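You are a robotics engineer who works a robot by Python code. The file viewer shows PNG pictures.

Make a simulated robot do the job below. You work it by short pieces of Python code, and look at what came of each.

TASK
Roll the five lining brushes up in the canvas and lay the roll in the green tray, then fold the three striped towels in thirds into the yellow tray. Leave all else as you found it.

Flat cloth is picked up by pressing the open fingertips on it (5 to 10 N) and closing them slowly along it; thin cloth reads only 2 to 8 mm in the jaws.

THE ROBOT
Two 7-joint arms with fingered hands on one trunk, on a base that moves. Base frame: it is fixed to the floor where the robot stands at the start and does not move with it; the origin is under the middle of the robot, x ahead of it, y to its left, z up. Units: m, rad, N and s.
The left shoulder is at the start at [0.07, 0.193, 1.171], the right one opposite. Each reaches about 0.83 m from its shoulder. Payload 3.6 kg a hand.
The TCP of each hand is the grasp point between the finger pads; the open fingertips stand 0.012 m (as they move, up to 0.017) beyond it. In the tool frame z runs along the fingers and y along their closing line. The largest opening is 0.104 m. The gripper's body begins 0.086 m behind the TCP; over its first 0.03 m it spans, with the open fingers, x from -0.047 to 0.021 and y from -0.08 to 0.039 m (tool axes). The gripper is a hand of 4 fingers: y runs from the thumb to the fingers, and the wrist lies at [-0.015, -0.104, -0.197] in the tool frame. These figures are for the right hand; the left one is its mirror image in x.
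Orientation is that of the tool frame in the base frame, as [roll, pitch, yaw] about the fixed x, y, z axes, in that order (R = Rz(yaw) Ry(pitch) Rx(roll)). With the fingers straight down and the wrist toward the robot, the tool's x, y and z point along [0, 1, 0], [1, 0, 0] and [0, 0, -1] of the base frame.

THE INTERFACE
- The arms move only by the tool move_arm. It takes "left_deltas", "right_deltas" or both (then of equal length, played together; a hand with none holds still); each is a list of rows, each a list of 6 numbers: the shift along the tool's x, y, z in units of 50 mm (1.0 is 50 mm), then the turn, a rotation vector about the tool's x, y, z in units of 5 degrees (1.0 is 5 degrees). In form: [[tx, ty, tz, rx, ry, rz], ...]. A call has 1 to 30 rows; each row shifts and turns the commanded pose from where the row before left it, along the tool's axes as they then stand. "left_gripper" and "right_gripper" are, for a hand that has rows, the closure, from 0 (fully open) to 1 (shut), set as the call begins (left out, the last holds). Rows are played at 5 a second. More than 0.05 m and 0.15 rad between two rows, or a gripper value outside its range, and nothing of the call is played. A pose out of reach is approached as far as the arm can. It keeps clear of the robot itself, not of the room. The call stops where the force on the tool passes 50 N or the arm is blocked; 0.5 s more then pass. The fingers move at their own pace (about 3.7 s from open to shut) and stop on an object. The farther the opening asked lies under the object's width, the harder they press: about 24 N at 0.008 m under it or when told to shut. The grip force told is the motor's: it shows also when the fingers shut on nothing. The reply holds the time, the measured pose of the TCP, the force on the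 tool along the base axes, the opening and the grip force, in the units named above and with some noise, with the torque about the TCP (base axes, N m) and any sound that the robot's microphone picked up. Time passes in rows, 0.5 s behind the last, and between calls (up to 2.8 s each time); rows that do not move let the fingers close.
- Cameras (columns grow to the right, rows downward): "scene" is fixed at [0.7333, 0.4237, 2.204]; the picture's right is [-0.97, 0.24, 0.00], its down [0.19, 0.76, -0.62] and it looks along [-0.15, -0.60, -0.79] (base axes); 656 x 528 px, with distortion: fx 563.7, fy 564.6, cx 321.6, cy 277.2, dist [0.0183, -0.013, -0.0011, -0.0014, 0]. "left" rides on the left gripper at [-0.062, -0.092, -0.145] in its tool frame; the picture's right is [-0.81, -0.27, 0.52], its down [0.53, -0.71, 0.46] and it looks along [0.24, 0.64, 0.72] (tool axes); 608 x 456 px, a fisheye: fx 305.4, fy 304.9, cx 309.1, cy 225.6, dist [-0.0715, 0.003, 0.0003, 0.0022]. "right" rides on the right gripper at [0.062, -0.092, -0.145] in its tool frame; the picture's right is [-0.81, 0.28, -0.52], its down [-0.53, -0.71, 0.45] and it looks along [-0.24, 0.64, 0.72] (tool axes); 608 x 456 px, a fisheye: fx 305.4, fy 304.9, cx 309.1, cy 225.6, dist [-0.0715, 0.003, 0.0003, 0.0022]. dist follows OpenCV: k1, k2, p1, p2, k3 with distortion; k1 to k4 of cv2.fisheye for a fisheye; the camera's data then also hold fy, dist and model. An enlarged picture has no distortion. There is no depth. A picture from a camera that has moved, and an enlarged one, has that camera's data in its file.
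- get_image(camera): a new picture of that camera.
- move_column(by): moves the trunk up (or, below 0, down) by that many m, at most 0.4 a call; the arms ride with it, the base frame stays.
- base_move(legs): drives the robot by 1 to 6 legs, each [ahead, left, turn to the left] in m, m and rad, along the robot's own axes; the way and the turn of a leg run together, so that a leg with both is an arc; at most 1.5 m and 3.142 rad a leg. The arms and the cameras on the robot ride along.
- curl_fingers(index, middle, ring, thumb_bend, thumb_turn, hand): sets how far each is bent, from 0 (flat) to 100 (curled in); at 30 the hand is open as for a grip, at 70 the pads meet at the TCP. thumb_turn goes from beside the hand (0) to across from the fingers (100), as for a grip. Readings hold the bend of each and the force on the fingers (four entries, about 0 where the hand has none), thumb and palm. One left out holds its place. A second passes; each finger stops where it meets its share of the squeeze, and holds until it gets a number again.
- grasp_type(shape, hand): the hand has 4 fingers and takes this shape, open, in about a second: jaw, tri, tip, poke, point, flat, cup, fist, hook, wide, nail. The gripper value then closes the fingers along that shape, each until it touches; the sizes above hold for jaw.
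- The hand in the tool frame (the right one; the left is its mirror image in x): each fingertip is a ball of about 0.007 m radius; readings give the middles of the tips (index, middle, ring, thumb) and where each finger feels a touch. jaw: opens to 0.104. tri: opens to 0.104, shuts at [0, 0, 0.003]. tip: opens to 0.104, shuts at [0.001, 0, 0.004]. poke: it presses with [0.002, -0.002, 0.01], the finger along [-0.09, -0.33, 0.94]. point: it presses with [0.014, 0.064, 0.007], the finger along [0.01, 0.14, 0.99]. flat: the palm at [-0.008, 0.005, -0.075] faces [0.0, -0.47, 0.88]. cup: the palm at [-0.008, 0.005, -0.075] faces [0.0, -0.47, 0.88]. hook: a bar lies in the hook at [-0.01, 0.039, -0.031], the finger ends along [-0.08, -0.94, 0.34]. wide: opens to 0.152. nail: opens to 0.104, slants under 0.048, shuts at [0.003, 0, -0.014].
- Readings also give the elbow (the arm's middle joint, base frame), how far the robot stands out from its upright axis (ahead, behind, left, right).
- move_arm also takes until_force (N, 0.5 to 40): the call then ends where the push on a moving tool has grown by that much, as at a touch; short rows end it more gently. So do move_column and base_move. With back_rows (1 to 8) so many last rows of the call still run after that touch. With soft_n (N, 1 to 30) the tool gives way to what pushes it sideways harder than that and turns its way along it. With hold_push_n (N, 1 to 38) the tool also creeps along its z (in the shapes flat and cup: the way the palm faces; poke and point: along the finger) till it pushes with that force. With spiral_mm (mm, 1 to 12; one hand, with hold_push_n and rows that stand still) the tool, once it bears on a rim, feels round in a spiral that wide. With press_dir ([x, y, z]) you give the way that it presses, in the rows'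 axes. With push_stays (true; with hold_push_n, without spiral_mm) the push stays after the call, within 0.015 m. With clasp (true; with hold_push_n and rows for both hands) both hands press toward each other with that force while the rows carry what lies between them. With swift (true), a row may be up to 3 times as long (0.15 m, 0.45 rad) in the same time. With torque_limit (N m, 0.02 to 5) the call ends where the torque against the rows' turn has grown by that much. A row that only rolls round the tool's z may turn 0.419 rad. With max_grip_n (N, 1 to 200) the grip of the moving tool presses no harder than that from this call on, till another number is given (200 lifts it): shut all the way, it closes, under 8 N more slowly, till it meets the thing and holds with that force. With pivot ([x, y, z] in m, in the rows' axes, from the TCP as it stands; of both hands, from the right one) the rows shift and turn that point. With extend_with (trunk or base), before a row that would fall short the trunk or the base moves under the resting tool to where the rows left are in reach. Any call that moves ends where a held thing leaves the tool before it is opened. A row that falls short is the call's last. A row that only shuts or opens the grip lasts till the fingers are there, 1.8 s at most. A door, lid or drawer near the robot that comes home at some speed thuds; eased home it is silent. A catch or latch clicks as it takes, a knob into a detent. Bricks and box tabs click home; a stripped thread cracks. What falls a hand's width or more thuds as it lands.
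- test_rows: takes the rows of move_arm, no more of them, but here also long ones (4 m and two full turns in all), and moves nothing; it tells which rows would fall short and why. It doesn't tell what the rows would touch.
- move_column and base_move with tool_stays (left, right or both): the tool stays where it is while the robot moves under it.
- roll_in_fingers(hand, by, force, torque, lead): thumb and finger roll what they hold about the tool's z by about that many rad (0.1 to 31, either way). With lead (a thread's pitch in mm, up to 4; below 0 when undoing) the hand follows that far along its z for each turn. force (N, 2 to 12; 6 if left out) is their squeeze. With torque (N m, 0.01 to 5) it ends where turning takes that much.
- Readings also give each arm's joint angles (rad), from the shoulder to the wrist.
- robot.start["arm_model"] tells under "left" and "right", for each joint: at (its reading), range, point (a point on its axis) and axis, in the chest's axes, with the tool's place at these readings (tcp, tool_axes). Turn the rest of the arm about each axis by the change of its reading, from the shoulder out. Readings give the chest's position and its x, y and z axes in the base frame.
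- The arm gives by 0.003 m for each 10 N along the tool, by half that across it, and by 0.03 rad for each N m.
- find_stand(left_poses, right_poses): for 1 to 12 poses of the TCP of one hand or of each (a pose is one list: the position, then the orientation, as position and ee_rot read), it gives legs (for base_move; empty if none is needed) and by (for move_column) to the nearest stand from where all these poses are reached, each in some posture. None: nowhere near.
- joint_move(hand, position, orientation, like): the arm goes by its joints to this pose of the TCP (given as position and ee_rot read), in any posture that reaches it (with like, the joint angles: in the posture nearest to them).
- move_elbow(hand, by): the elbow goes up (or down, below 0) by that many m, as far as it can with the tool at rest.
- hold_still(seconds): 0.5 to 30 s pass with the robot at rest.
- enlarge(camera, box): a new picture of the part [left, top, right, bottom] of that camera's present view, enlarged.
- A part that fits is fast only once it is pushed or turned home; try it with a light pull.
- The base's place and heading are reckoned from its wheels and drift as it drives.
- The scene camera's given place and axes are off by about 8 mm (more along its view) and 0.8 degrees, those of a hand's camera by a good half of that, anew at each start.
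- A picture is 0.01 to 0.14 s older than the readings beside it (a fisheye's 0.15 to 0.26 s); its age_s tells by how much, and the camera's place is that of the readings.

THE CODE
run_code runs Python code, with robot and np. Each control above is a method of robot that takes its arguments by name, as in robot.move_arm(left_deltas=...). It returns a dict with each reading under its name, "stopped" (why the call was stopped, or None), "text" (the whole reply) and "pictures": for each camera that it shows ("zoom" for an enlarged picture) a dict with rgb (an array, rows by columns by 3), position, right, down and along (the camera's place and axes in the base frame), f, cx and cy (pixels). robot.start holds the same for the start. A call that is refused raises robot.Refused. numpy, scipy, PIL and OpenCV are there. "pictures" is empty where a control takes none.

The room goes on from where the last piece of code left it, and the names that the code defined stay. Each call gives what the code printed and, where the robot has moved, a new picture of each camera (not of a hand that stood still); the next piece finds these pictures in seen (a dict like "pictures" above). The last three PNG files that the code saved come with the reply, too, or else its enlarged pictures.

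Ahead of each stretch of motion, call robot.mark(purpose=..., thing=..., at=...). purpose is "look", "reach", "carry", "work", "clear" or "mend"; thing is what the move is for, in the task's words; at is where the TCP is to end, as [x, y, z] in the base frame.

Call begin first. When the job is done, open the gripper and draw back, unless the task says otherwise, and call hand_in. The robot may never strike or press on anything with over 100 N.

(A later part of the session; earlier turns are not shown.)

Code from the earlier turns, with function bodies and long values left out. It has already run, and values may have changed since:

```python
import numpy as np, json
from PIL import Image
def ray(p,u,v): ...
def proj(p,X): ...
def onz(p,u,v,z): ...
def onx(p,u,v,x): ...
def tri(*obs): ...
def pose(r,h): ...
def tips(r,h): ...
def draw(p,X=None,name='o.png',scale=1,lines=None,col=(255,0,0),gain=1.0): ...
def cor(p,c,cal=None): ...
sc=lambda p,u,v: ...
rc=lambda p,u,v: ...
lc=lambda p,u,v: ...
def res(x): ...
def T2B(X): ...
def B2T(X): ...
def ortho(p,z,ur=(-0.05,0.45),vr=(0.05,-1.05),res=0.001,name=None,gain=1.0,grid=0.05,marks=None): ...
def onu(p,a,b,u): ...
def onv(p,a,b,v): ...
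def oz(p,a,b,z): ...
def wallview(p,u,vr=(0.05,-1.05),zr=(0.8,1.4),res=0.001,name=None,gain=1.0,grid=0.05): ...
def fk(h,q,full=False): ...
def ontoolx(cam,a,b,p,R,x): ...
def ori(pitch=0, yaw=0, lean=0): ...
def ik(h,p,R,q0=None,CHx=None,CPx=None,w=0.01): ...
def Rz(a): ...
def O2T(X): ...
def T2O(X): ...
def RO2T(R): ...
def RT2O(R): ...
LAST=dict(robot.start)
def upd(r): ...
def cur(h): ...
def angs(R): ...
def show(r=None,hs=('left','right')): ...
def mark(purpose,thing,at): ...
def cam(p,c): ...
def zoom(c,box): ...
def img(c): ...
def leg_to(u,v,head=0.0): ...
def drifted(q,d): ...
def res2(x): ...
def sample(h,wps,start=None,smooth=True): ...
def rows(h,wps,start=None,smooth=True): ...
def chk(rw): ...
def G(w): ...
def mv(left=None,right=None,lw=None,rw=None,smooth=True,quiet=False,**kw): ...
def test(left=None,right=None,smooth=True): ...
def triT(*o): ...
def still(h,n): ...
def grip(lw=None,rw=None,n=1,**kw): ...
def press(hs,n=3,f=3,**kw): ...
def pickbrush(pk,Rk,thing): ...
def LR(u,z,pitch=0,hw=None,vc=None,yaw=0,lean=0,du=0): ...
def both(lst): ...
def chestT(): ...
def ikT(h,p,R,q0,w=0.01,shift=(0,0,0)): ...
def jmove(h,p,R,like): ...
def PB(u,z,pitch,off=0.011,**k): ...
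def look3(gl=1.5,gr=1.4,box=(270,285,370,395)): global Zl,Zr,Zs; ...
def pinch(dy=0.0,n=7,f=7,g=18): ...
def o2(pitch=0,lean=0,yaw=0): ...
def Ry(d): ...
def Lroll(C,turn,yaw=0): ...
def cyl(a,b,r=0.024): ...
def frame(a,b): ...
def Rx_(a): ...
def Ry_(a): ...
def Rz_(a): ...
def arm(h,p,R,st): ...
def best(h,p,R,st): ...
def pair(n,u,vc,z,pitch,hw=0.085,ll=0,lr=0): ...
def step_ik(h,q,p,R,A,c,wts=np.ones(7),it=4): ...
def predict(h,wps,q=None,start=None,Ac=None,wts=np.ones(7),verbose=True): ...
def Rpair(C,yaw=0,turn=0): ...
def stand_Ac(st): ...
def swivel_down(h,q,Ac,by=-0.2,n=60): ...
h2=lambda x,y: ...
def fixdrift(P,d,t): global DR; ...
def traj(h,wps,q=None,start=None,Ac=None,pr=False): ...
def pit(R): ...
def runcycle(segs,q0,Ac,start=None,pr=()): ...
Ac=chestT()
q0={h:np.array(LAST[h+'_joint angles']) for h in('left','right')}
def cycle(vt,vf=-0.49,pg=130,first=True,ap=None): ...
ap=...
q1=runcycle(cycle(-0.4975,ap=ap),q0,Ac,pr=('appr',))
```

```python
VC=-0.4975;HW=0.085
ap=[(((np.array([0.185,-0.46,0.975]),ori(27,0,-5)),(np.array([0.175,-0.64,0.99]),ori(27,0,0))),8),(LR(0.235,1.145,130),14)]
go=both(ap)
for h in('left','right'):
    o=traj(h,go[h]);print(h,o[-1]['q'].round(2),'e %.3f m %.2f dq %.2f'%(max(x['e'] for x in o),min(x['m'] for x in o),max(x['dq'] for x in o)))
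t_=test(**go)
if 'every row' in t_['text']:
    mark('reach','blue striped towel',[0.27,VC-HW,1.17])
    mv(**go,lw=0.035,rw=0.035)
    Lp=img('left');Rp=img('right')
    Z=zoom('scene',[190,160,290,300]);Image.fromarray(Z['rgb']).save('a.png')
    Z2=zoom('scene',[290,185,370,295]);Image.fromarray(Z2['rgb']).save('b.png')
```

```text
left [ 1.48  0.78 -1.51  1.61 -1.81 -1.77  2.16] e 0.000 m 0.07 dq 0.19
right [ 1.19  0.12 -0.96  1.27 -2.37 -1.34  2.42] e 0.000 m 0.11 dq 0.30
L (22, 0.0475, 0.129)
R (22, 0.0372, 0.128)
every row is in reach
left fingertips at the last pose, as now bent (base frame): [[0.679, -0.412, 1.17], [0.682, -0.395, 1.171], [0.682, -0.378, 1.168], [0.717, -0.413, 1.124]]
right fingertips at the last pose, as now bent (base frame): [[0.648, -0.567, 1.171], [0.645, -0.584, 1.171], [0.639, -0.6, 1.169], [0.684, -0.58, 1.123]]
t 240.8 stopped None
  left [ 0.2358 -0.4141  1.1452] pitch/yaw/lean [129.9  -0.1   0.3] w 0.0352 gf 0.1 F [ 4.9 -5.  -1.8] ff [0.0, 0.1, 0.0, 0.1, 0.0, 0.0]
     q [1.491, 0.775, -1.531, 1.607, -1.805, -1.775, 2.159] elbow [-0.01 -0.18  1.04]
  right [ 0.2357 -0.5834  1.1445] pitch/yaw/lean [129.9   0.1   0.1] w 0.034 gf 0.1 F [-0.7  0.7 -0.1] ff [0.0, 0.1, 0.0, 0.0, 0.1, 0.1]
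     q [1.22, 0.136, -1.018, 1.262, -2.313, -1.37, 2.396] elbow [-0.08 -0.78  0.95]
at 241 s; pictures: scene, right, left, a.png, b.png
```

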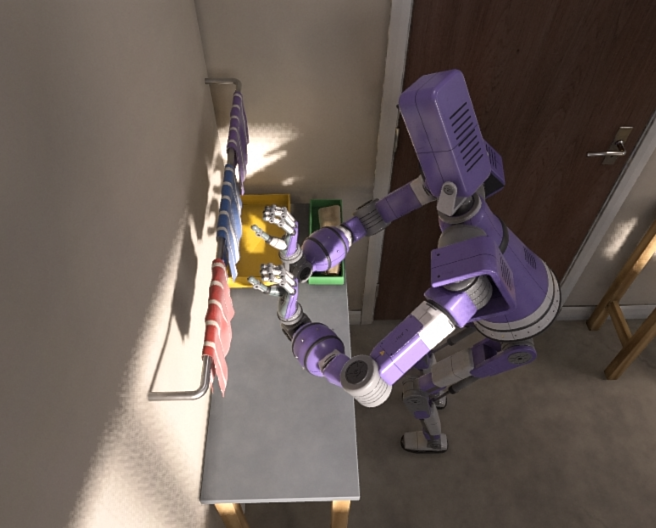

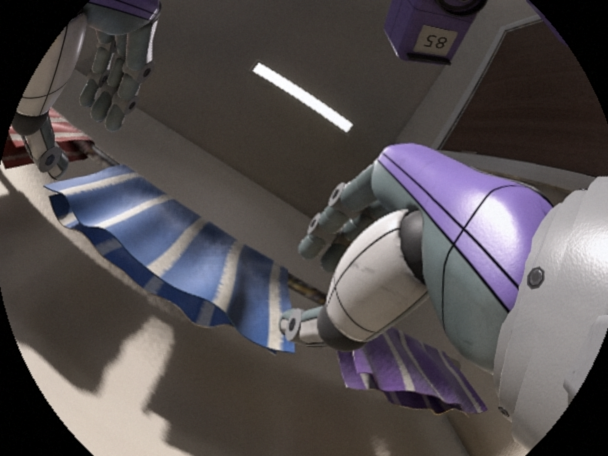

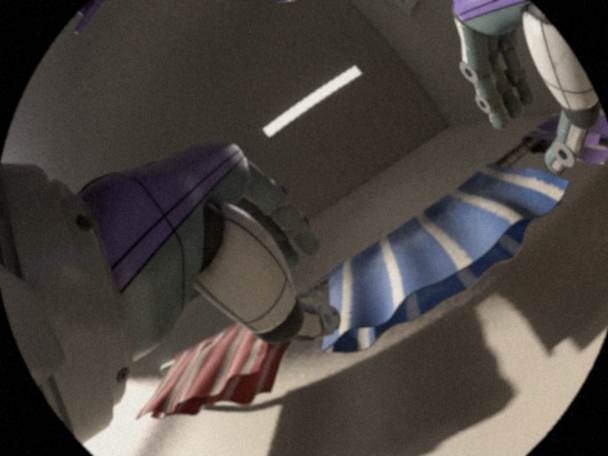

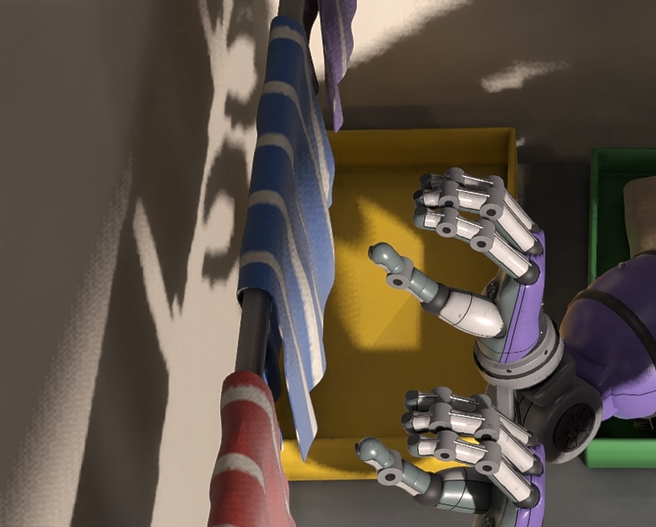

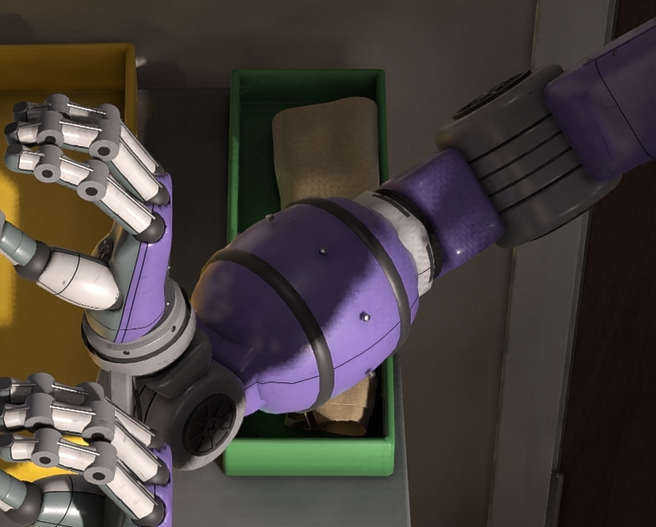

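```python
print(LAST['left_torque'],LAST['left_force'],LAST.get('left_touch'))
r=upd(robot.hold_still(seconds=0.5));show(r);print(r['text'][:1800])
Z=zoom('scene',[255,255,345,365]);Image.fromarray(Z['rgb']).save('a.png')
ZL=zoom('left',[300,140,600,370]);Image.fromarray(np.clip(ZL['rgb']*1.4,0,255).astype(np.uint8)).resize((1216,1216),Image.BICUBIC).save('b.png')
ZR=zoom('right',[20,140,320,370]);Image.fromarray(np.clip(ZR['rgb']*1.3,0,255).astype(np.uint8)).resize((1216,1216),Image.BICUBIC).save('c.png');print(ZL['rgb'].shape,ZR['rgb'].shape)
```

```text
[-0.88, -0.62, 0.18] [3.7, -5.9, -1.8] [None, [0.012, 0.0549, -0.0136], None, [0.001, -0.0431, -0.0093]]
t 241.3 stopped None
  left [ 0.2357 -0.4141  1.1453] pitch/yaw/lean [129.8  -0.1   0.3] w 0.0352 gf 0.2 F [ 5.1 -4.6 -1.6] ff [0.1, 0.1, 0.0, 0.0, 0.1, 0.0]
     q [1.491, 0.775, -1.531, 1.609, -1.803, -1.773, 2.159] elbow [-0.01 -0.18  1.04]
  right [ 0.2359 -0.5835  1.1452] pitch/yaw/lean [129.7   0.    0.2] w 0.034 gf 0.1 F [-0.3  0.4 -0.1] ff [0.1, 0.0, 0.1, 0.1, 0.0, 0.0]
     q [1.22, 0.136, -1.016, 1.265, -2.309, -1.367, 2.393] elbow [-0.08 -0.78  0.95]
t: 241.3
left_position: [0.6955, -0.4098, 1.1453]
left_ee_rot: [0.876, -0.006, 1.374]
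left_force: [4.0, -5.6, -1.6]
left_mean force: [3.89, -5.69, -1.56]
left_torque: [-0.83, -0.65, 0.16]
left_width: 0.0352
left_grasp_force: 0.2
left_shape: jaw
left_bend: [57.0, 57.0, 56.0, 57.0, 100.0]
left_finger forces: [0.1, 0.1, 0.0, 0.0, 0.1, 0.0]
left_fingertips: [[-0.0066, 0.0239, 0.004], [0.011, 0.0239, 0.0041], [0.0279, 0.0259, 0.0004], [-0.0002, -0.0246, 0.0032]]
left_joint angles: [1.491, 0.775, -1.531, 1.609, -1.803, -1.773, 2.159]
left_elbow: [0.502, -0.133, 1.044]
right_position: [0.6628, -0.576, 1.1452]
right_ee_rot: [0.878, -0.003, 1.376]
right_force: [-0.2, 0.5, -0.1]
right_mean force: [-0.28, 0.55, -0.08]
right_torque: [0.02, 0.1, 0.0]
right_width: 0.034
right_grasp_force: 0.1
right_shape: jaw
right_bend: [56.0, 57.0, 56.0, 57.0, 100.0]
right_finger forces: [0.1, 0.0, 0.1, 0.1, 0.0, 0.0]
right_fingertips: [[0.0062, 0.0248, 0.0039], [-0.0108, 0.0254, 0.003], [-0.0272, 0.0241, 0.0008], [-0.0007, -0.0252, 0.0027]]
right_joint angles: [1.22, 0.136, -1.016, 1.265, -2.309, -1.367, 2.393]
right_elbow: [0.319, -0.705, 0.951]
trunk travel left (down, up): [-0.406, 0.131]
robot x, y, heading: [0.1122, -0.4088, -0.336]
stands out: [0.6, 0.26, 0.46, 0.29]
chest position: [0.1624, -0.4286, 1.1823]
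chest axes: [[0.8364, -0.2892, -0.4655], [0.3268, 0.9451, 0.0], [0.44, -0.1521, 0.885]]
(608, 608, 3) (608, 608, 3)
at 241 s; pictures: scene, a.png, b.png, c.png
```

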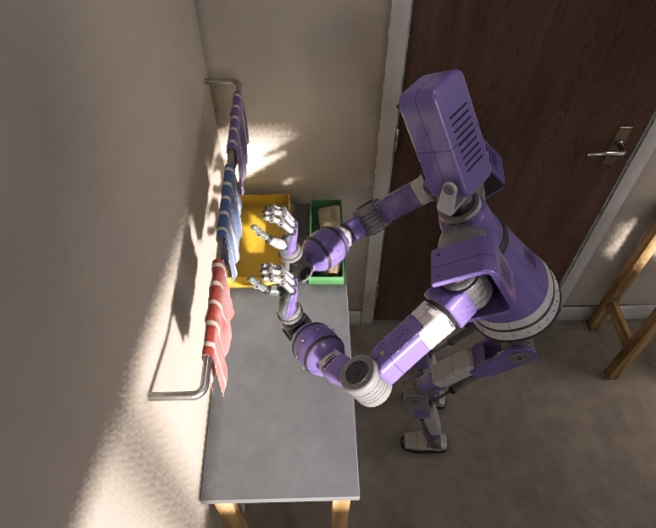

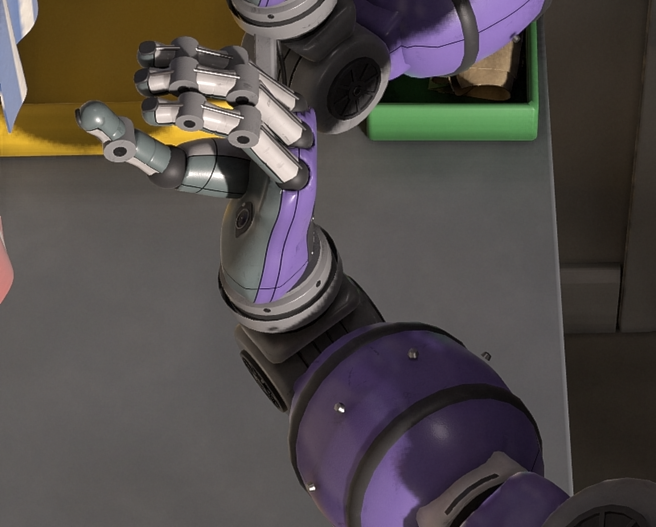

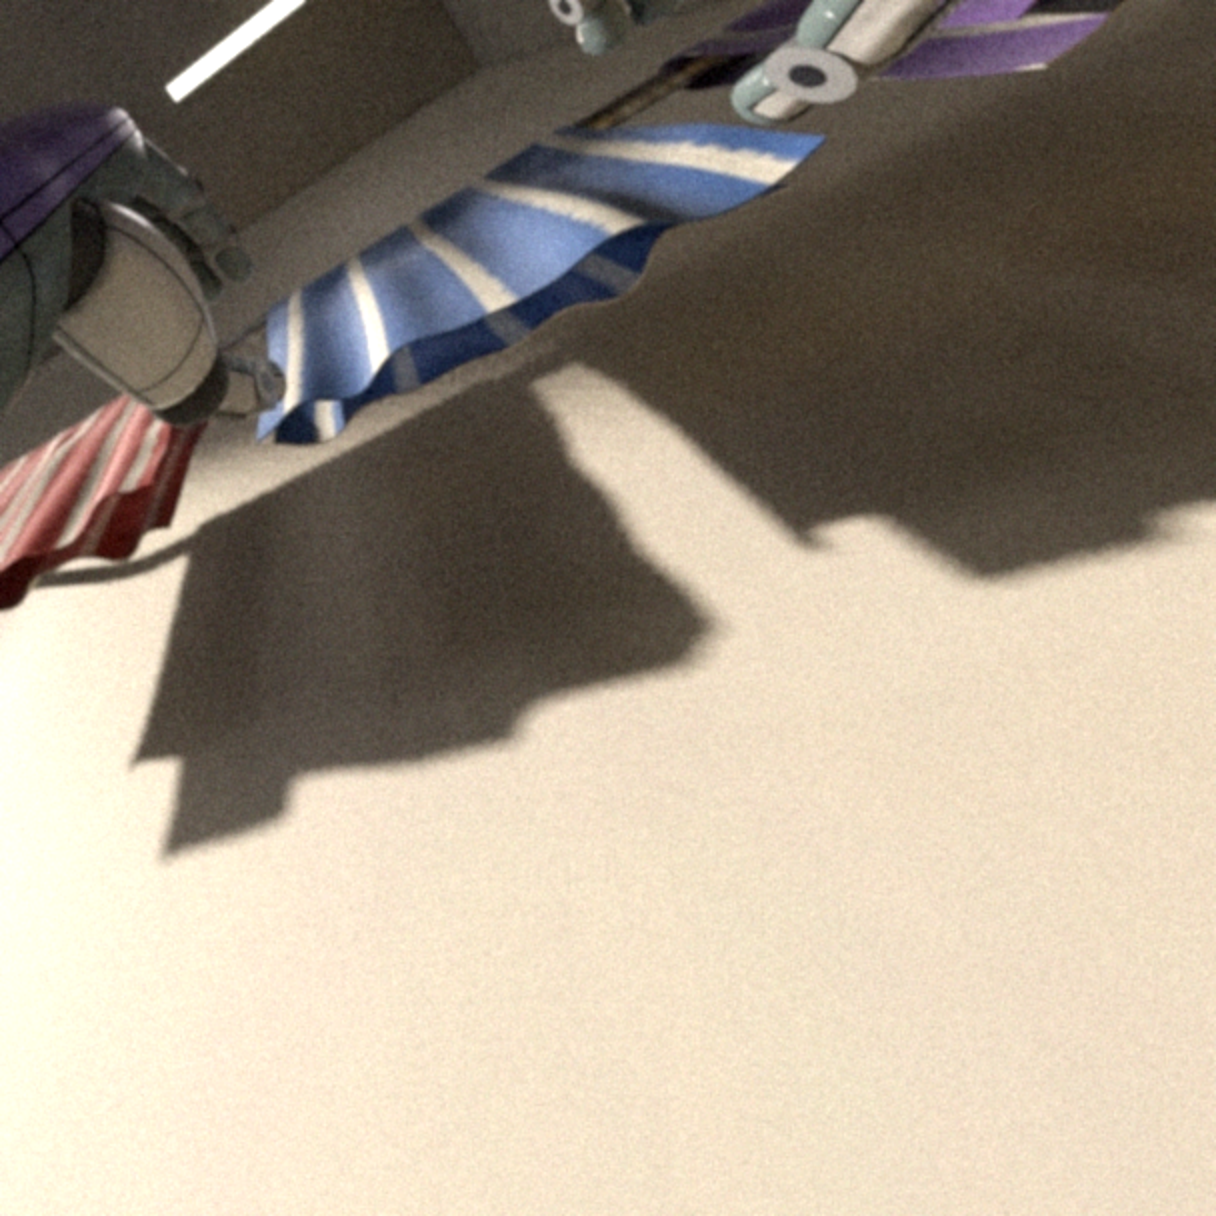

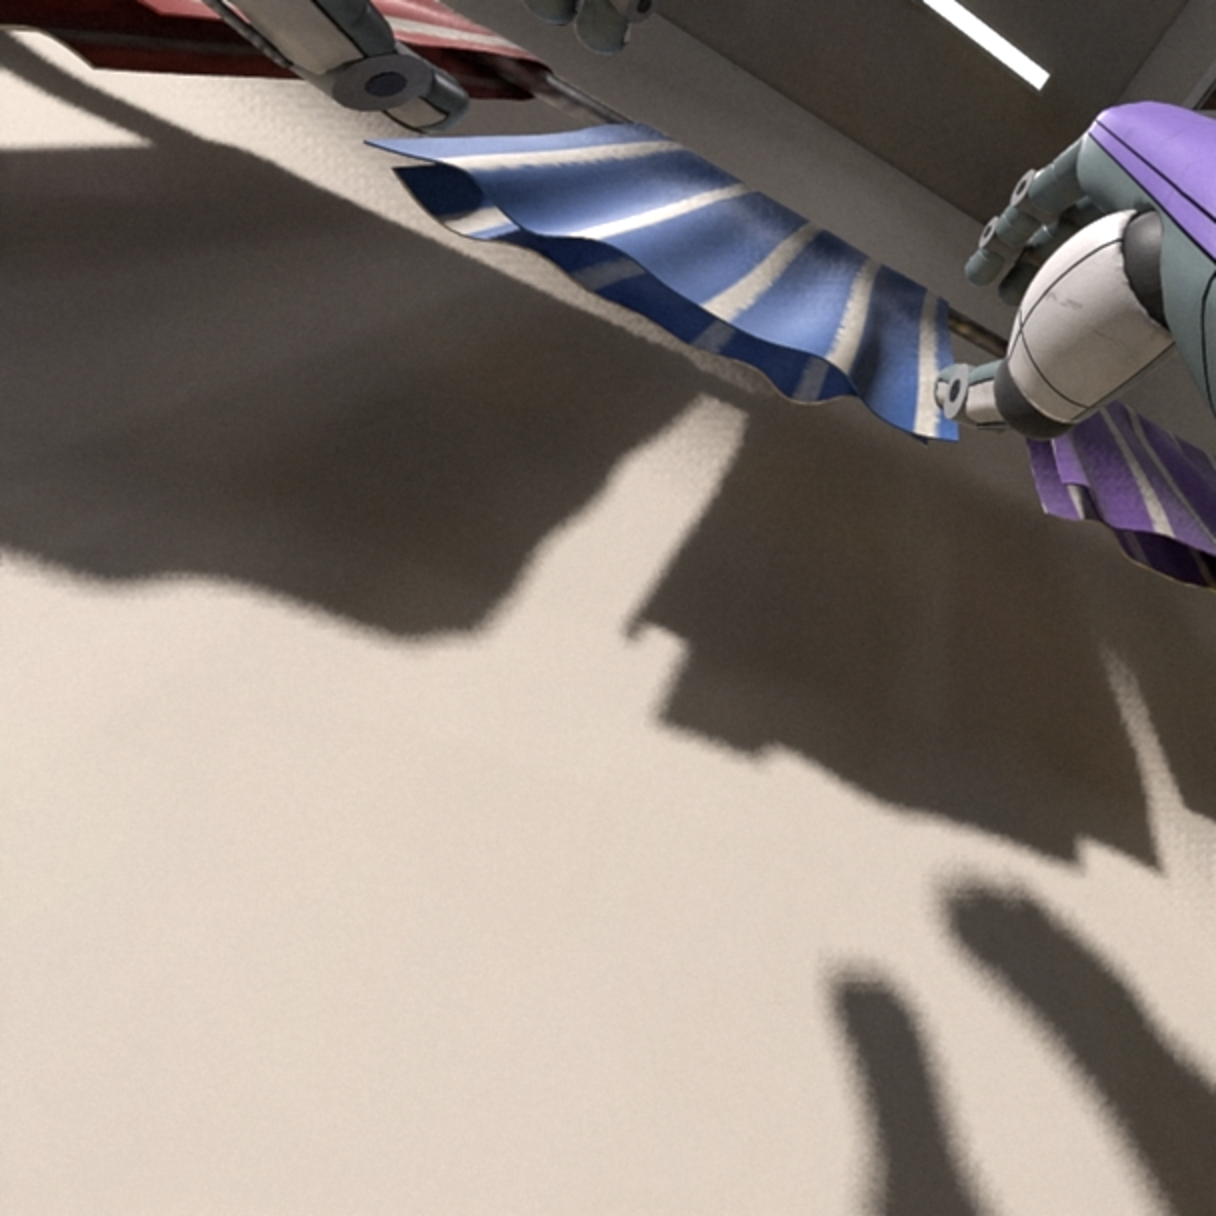

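```python
fr=[((257,440),(366,143)),((290,408),(445,163)),((381,368),(580,237)),((503,308),(712,314)),((633,227),(838,368)),((773,177),(926,436)),((825,138),(958,440))]
bk=[((277,440),(393,169)),((327,440),(455,228)),((406,391),(585,287)),((517,340),(705,349)),((620,290),(803,400)),((790,186),(927,443))]
F_=[];B_=[]
for nm,l,o in(('front',fr,F_),('back',bk,B_)):
    for a,b in l:
        X,e=triT((ZL,*h2(*a)),(ZR,*h2(*b)));print(nm,X.round(4),e);o.append(X)
Z=zoom('scene',[205,215,265,285]);draw(Z,T2B(np.array(F_+B_)),'a.png',scale=1.5,gain=1.2)
print(np.linalg.norm(np.diff(F_,axis=0),axis=1).round(4))
Ac=chestT()
for by in(-0.04,-0.07,-0.10):
    q,el=swivel_down('left',LAST['left_joint angles'],Ac,by);print(by,q.round(2),el.round(2))
```

```text
front [ 0.2926 -0.3849  1.1533] [0.0007, 0.0007]
front [ 0.2848 -0.407   1.1506] [0.0005, 0.0005]
front [ 0.2896 -0.4475  1.1551] [0.0004, 0.0004]
front [ 0.2885 -0.4984  1.1498] [0.0001, 0.0001]
front [ 0.2842 -0.548   1.1497] [0.0001, 0.0001]
front [ 0.3024 -0.6014  1.1654] [0.0009, 0.0009]
front [ 0.2903 -0.6095  1.1535] [0.0001, 0.0001]
back [ 0.2993 -0.3906  1.1573] [0.0005, 0.0005]
back [ 0.3167 -0.4061  1.1675] [0.0001, 0.0001]
back [ 0.3201 -0.4482  1.1768] [0.0008, 0.0008]
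back [ 0.3184 -0.5002  1.1721] [0.0003, 0.0003]
back [ 0.3274 -0.5481  1.1837] [0.0005, 0.0005]
back [ 0.3077 -0.6048  1.1664] [0.0005, 0.0005]
[0.0236 0.041  0.0512 0.0497 0.0586 0.0188]
-0.04 [ 1.26  0.74 -1.19  1.61 -1.96 -1.6   2.22] [-0.03 -0.18  1.  ]
-0.07 [ 1.1   0.67 -0.95  1.61 -2.1  -1.46  2.28] [-0.05 -0.2   0.97]
-0.1 [ 0.97  0.57 -0.72  1.61 -2.25 -1.33  2.37] [-0.07 -0.22  0.94]
at 241 s; pictures: a.png
```

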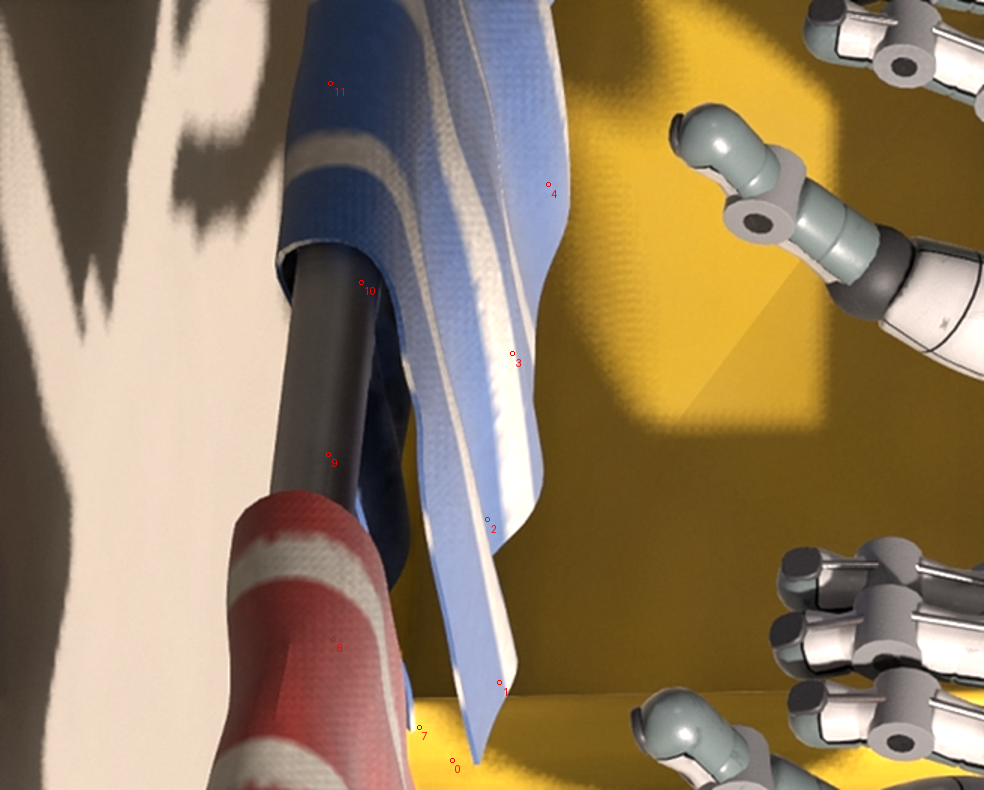

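```python
TP=[O2T(tips(LAST,h)) for h in('left','right')];print(TP[0].round(3),TP[1].round(3))
Z=zoom('scene',[215,215,285,300]);draw(Z,T2B(np.vstack(TP)),'a.png',scale=1.5,gain=1.0)
ortho(ZL,1.150,ur=(0.24,0.34),vr=(-0.36,-0.64),res=0.00025,name='o1.png',gain=1.5,grid=0.02)
ortho(ZR,1.150,ur=(0.24,0.34),vr=(-0.36,-0.64),res=0.00025,name='o2.png',gain=1.5,grid=0.02)
ortho(ZL,1.168,ur=(0.26,0.36),vr=(-0.36,-0.64),res=0.00025,name='o3.png',gain=1.5,grid=0.02)
ortho(ZR,1.168,ur=(0.26,0.36),vr=(-0.36,-0.64),res=0.00025,name='o4.png',gain=1.5,grid=0.02)
def stack(names,out):
    Image.fromarray(np.vstack([np.array(Image.open(n)) for n in names])).save(out)
stack(['o1.png','o2.png'],'b.png');stack(['o3.png','o4.png'],'c.png');Image.open('a.png').copy().save('a.png')
```

```text
[[ 0.223 -0.421  1.166]
 [ 0.224 -0.403  1.166]
 [ 0.219 -0.386  1.166]
 [ 0.254 -0.414  1.128]] [[ 0.223 -0.577  1.167]
 [ 0.222 -0.594  1.167]
 [ 0.221 -0.611  1.164]
 [ 0.254 -0.584  1.128]]
at 241 s; pictures: b.png, c.png, a.png
```

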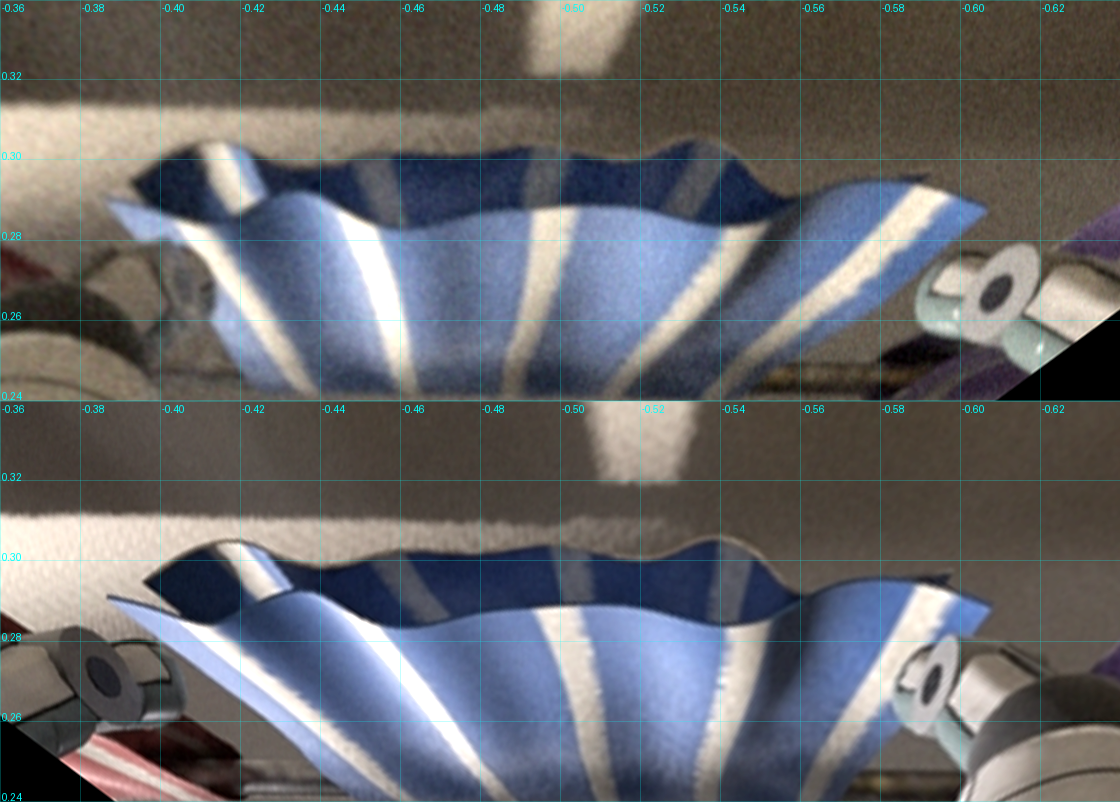

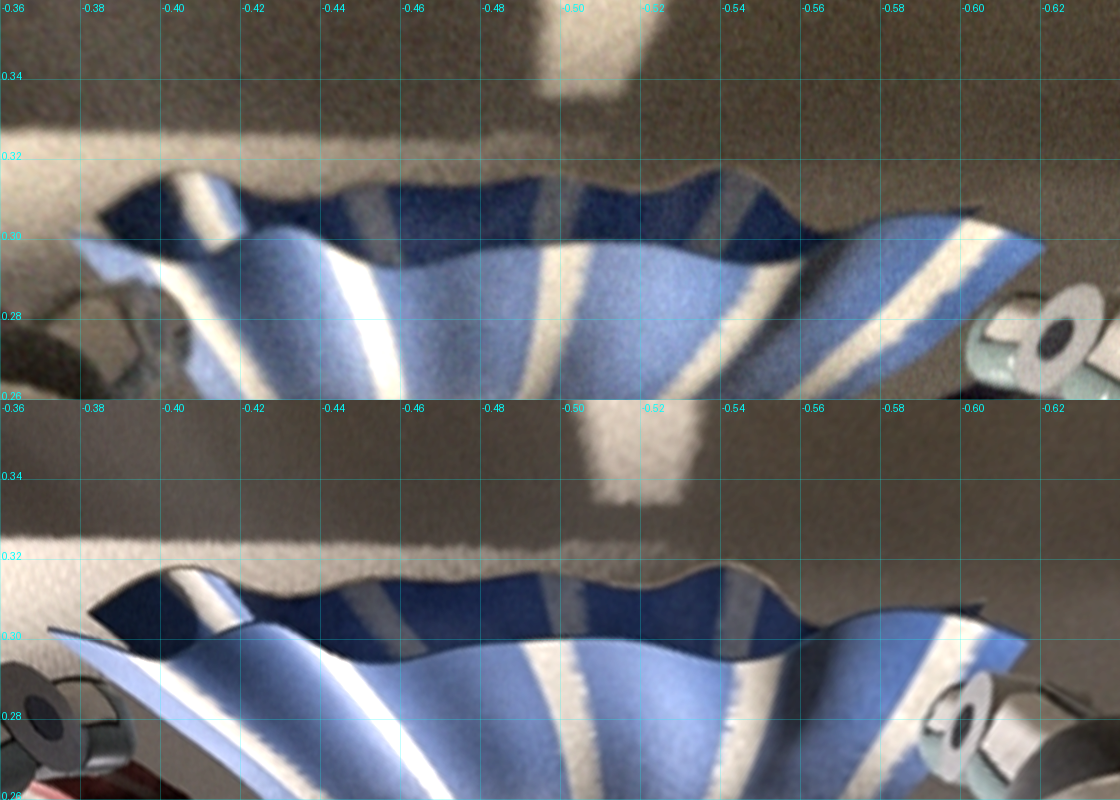

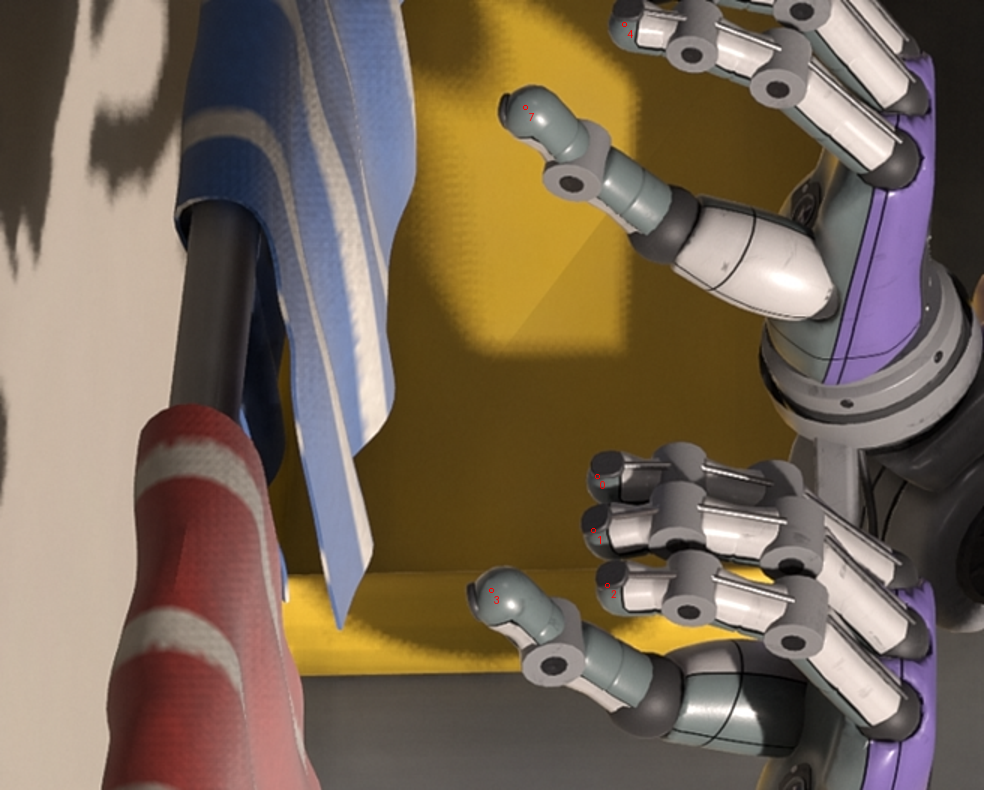

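```python
h15=lambda x,y:((x+0.5)/1.5-0.5,(y+0.5)/1.5-0.5)
print('front corner',triT((Z,*h15(342-8,628-2)),(ZL,*h2(257,440)),(ZR,*h2(366,143))))
print('back corner',triT((Z,*h15(287-8,600-2)),(ZL,*h2(277,440)),(ZR,*h2(393,169))))
print('stripe1',triT((Z,*h15(369-8,560-2)),(ZL,*h2(290,408)),(ZR,*h2(445,163))))
print('stripe2',triT((Z,*h15(374-8,432-2)),(ZL,*h2(381,368)),(ZR,*h2(580,237))))
mark('reach','blue striped towel',[0.278,-0.4125,1.173])
r=upd(robot.move_elbow(hand='left',by=-0.07));show(r)
```

```text
front corner (array([ 0.2899, -0.3876,  1.1492]), [0.0003, 0.0009, 0.0009])
back corner (array([ 0.3018, -0.3884,  1.1609]), [0.0002, 0.0008, 0.0006])
stripe1 (array([ 0.2844, -0.4076,  1.1504]), [0.0008, 0.0005, 0.0007])
stripe2 (array([ 0.2865, -0.4491,  1.1509]), [0.0011, 0.0013, 0.0003])
t 242.4 stopped None
  left [ 0.2357 -0.4139  1.1451] pitch/yaw/lean [129.7  -0.    0.2] w 0.0352 gf 0.0 F [ 5.2 -4.5 -1.6] ff [0.0, 0.1, 0.1, 0.0, 0.1, 0.0]
     q [1.121, 0.684, -0.976, 1.614, -2.075, -1.48, 2.269] elbow [-0.05 -0.19  0.98]
  right [ 0.2358 -0.5837  1.1454] pitch/yaw/lean [129.7   0.    0.2] w 0.034 gf 0.1 F [-0.4  0.2 -0.2] ff [0.0, 0.1, 0.1, 0.0, 0.0, 0.2]
     q [1.22, 0.136, -1.016, 1.271, -2.309, -1.363, 2.391] elbow [-0.08 -0.78  0.95]
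at 242 s; pictures: scene
```

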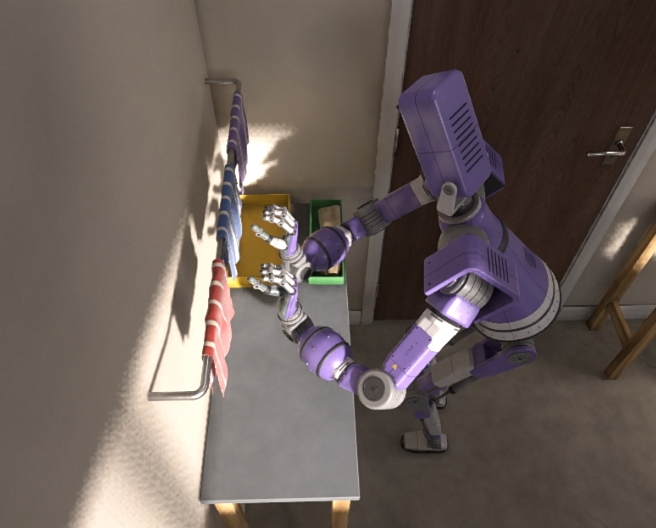

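```python
R130=ori(130)
L=[([0.276,-0.4125,1.152],R130,3),([0.277,-0.4125,1.172],R130,2)]
R_=[([0.281,-0.5815,1.151],R130,3),([0.281,-0.5815,1.171],R130,2)]
t_=test(left=L,right=R_)
if 'every row' in t_['text']:
    mv(left=L,right=R_)
    for h in('left','right'): print(h,O2T(tips(LAST,h)).round(3))
    def hz(k=1.5,g=1.5,nm='b.png'):
        ZL=zoom('left',[270,215,400,345]);ZR=zoom('right',[215,215,345,345])
        Image.fromarray(np.clip(np.hstack([ZL['rgb'],ZR['rgb']])*g,0,255).astype(np.uint8)).save(nm);return ZL,ZR
    ZL,ZR=hz()
    Z=zoom('scene',[205,205,275,295]);Image.fromarray(Z['rgb']).save('a.png')
```

```text
L (5, 0.0197, 0.002)
R (5, 0.0225, 0.002)
every row is in reach
left fingertips at the last pose, as now bent (base frame): [[0.723, -0.419, 1.193], [0.726, -0.403, 1.193], [0.725, -0.385, 1.192], [0.754, -0.42, 1.155]]
right fingertips at the last pose, as now bent (base frame): [[0.696, -0.574, 1.193], [0.692, -0.591, 1.193], [0.687, -0.606, 1.191], [0.725, -0.586, 1.154]]
t 243.9 stopped None
  left [ 0.2769 -0.4126  1.1726] pitch/yaw/lean [130.4  -0.1  -0.2] w 0.0352 gf 0.2 F [ 4.8 -4.6 -2. ] ff [0.0, 0.1, 0.0, 0.0, 0.0, 0.0]
     q [1.232, 0.628, -0.958, 1.477, -2.049, -1.436, 2.349] elbow [-0.03 -0.21  0.99]
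  right [ 0.2803 -0.581   1.171 ] pitch/yaw/lean [130.2  -0.    0.2] w 0.034 gf 0.0 F [-0.3  0.3 -0.3] ff [0.0, 0.0, 0.1, 0.0, 0.1, 0.0]
     q [1.353, 0.049, -1.002, 1.052, -2.281, -1.381, 2.48] elbow [-0.04 -0.75  0.98]
left [[ 0.264 -0.419  1.193]
 [ 0.265 -0.402  1.193]
 [ 0.26  -0.385  1.193]
 [ 0.295 -0.413  1.156]]
right [[ 0.267 -0.575  1.192]
 [ 0.266 -0.592  1.192]
 [ 0.265 -0.608  1.19 ]
 [ 0.299 -0.582  1.153]]
at 244 s; pictures: scene, right, left, b.png, a.png
```

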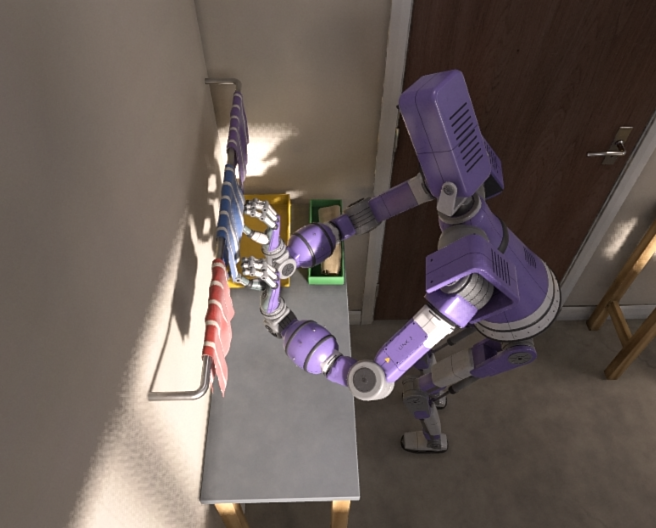

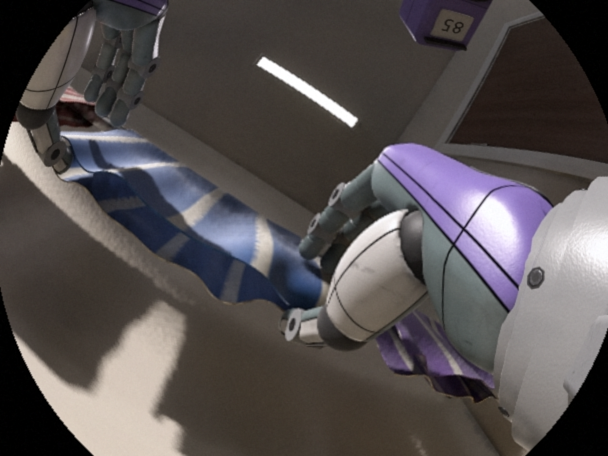

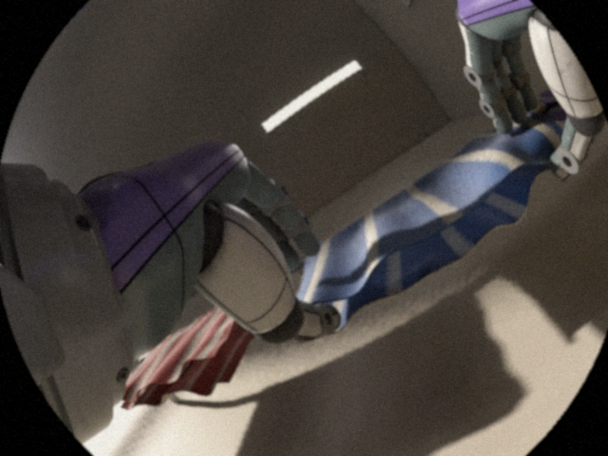

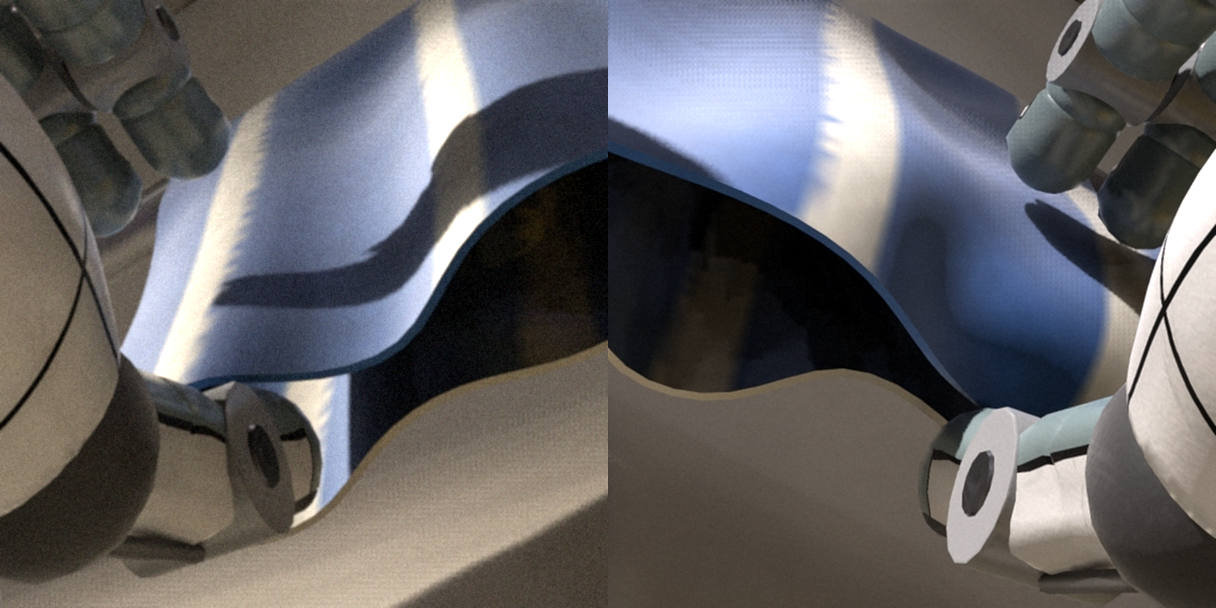

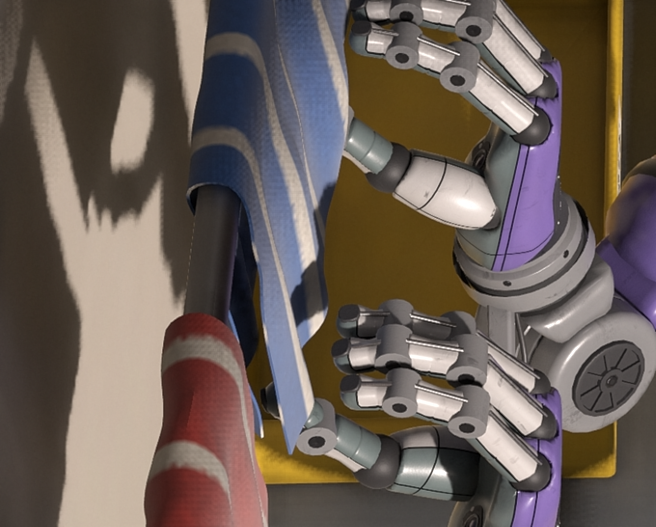

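```python
A1=zoom('left',[505,105,595,195]);A2=zoom('right',[255,275,335,355]);A3=zoom('right',[20,105,110,195])
Image.fromarray(np.clip(np.hstack([A1['rgb']*2.0,A2['rgb']*2.5]),0,255).astype(np.uint8)).save('a.png')
Image.fromarray(np.clip(A3['rgb']*1.6,0,255).astype(np.uint8)).save('b.png')
```

```text
at 244 s; pictures: a.png, b.png
```

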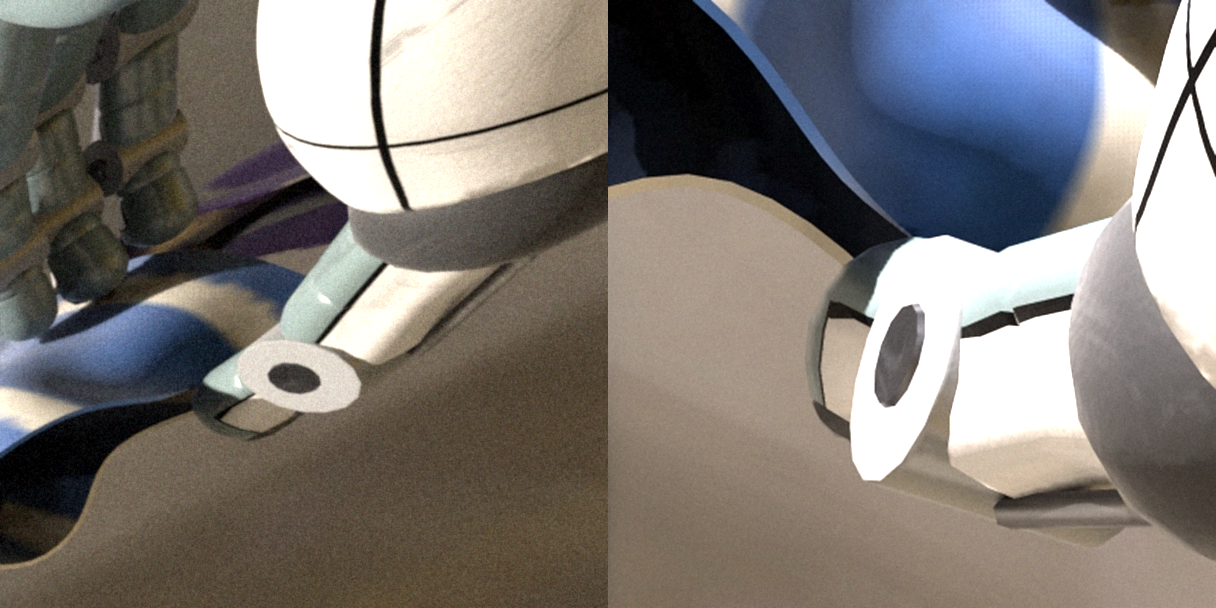

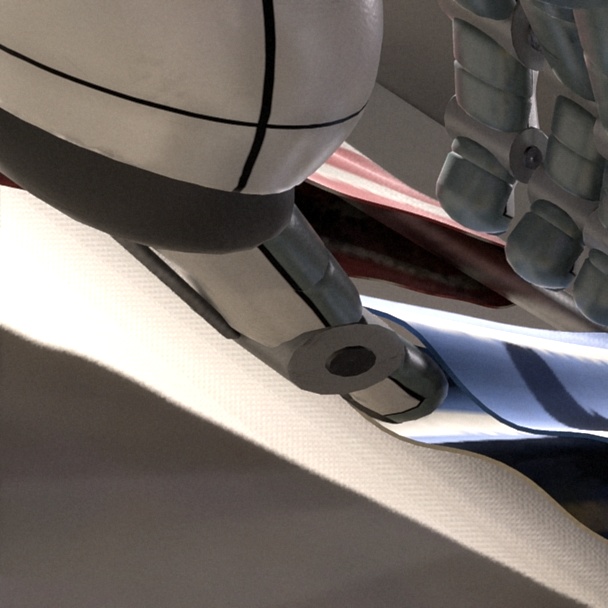

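```python
R_=[([0.282,-0.5815,1.157],R130,2),([0.289,-0.5815,1.159],R130,1),([0.289,-0.5815,1.170],R130,2),([0.281,-0.5815,1.175],R130,2)]
mv(right=R_)
print(O2T(tips(LAST,'right')).round(3))
A1=zoom('left',[505,105,595,195]);A2=zoom('right',[235,255,335,355])
Image.fromarray(np.clip(np.hstack([A1['rgb']*2.0,A2['rgb']*2.0]),0,255).astype(np.uint8)).save('a.png')
```

```text
t 246.1 stopped None
  right [ 0.2815 -0.5822  1.1755] pitch/yaw/lean [130.2   0.    0.1] w 0.034 gf 0.1 F [-0.4  0.3 -0.1] ff [0.0, 0.1, 0.0, 0.1, 0.1, 0.0]
     q [1.361, 0.054, -1.004, 1.059, -2.272, -1.372, 2.477] elbow [-0.04 -0.76  0.98]
[[ 0.268 -0.576  1.197]
 [ 0.267 -0.593  1.197]
 [ 0.267 -0.609  1.194]
 [ 0.3   -0.583  1.158]]
at 246 s; pictures: scene, right, a.png
```

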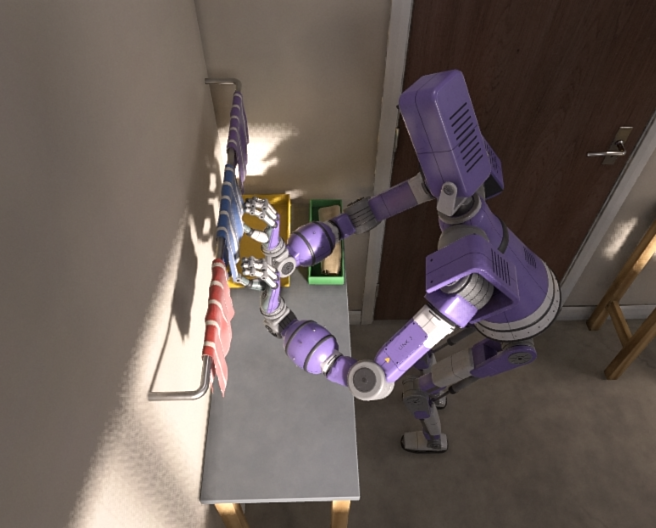

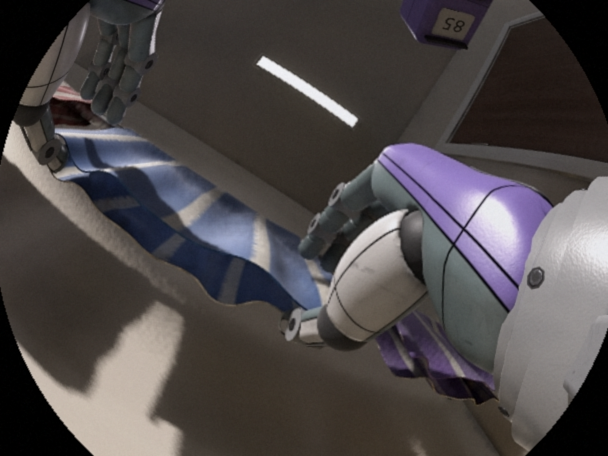

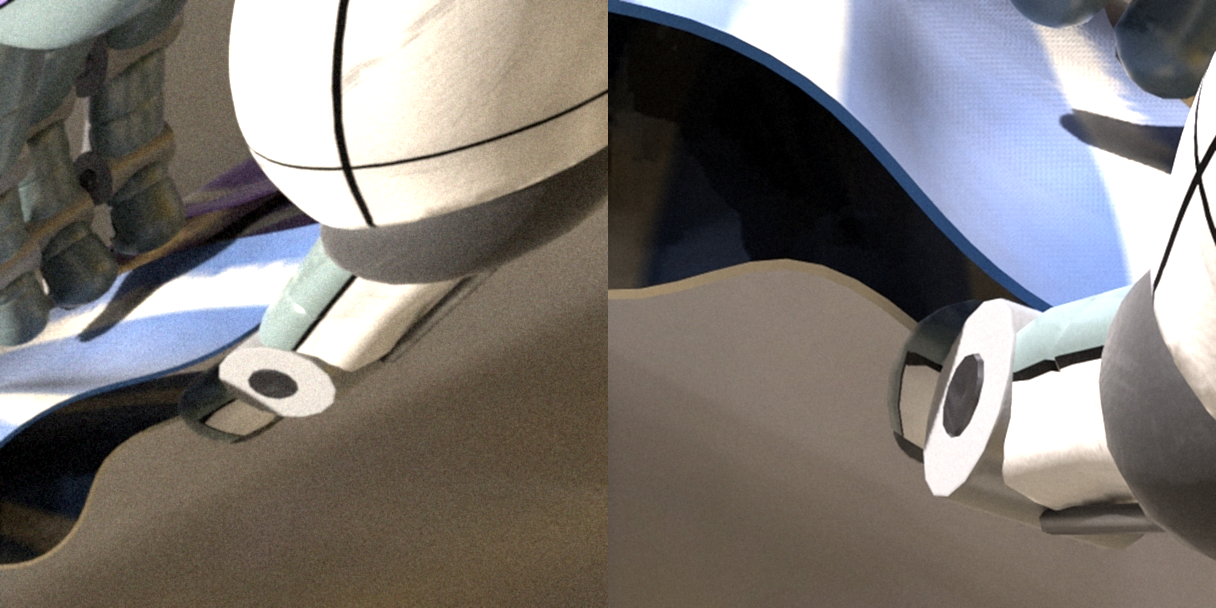

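```python
L=[([0.270,-0.4125,1.175],R130,2),([0.270,-0.4125,1.175],R130,5)]
R_=[([0.272,-0.5820,1.175],R130,2),([0.272,-0.5820,1.175],R130,5)]
mv(left=L,right=R_,lw=0,rw=0,max_grip_n=18)
ZL,ZR=hz()
Z=zoom('scene',[205,205,275,295]);Image.fromarray(Z['rgb']).save('a.png')
```

```text
t 248.4 stopped None
  left [ 0.2698 -0.4123  1.1749] pitch/yaw/lean [129.9  -0.1   0.3] w 0.0 gf 3.4 F [ 5.1 -4.6 -1.9] ff [0.1, 0.0, 0.1, 0.0, 0.1, 0.1]
     q [1.216, 0.654, -0.955, 1.529, -2.04, -1.419, 2.321] elbow [-0.03 -0.2   0.99]
  right [ 0.2721 -0.5815  1.1746] pitch/yaw/lean [129.7   0.1  -0.3] w 0.0 gf 16.6 F [-0.2  0.6 -0.3] ff [0.1, 0.0, 0.0, 0.0, 0.0, 0.0]
     q [1.335, 0.084, -1.007, 1.138, -2.269, -1.342, 2.44] elbow [-0.05 -0.76  0.98]
at 249 s; pictures: scene, right, left, b.png, a.png
```

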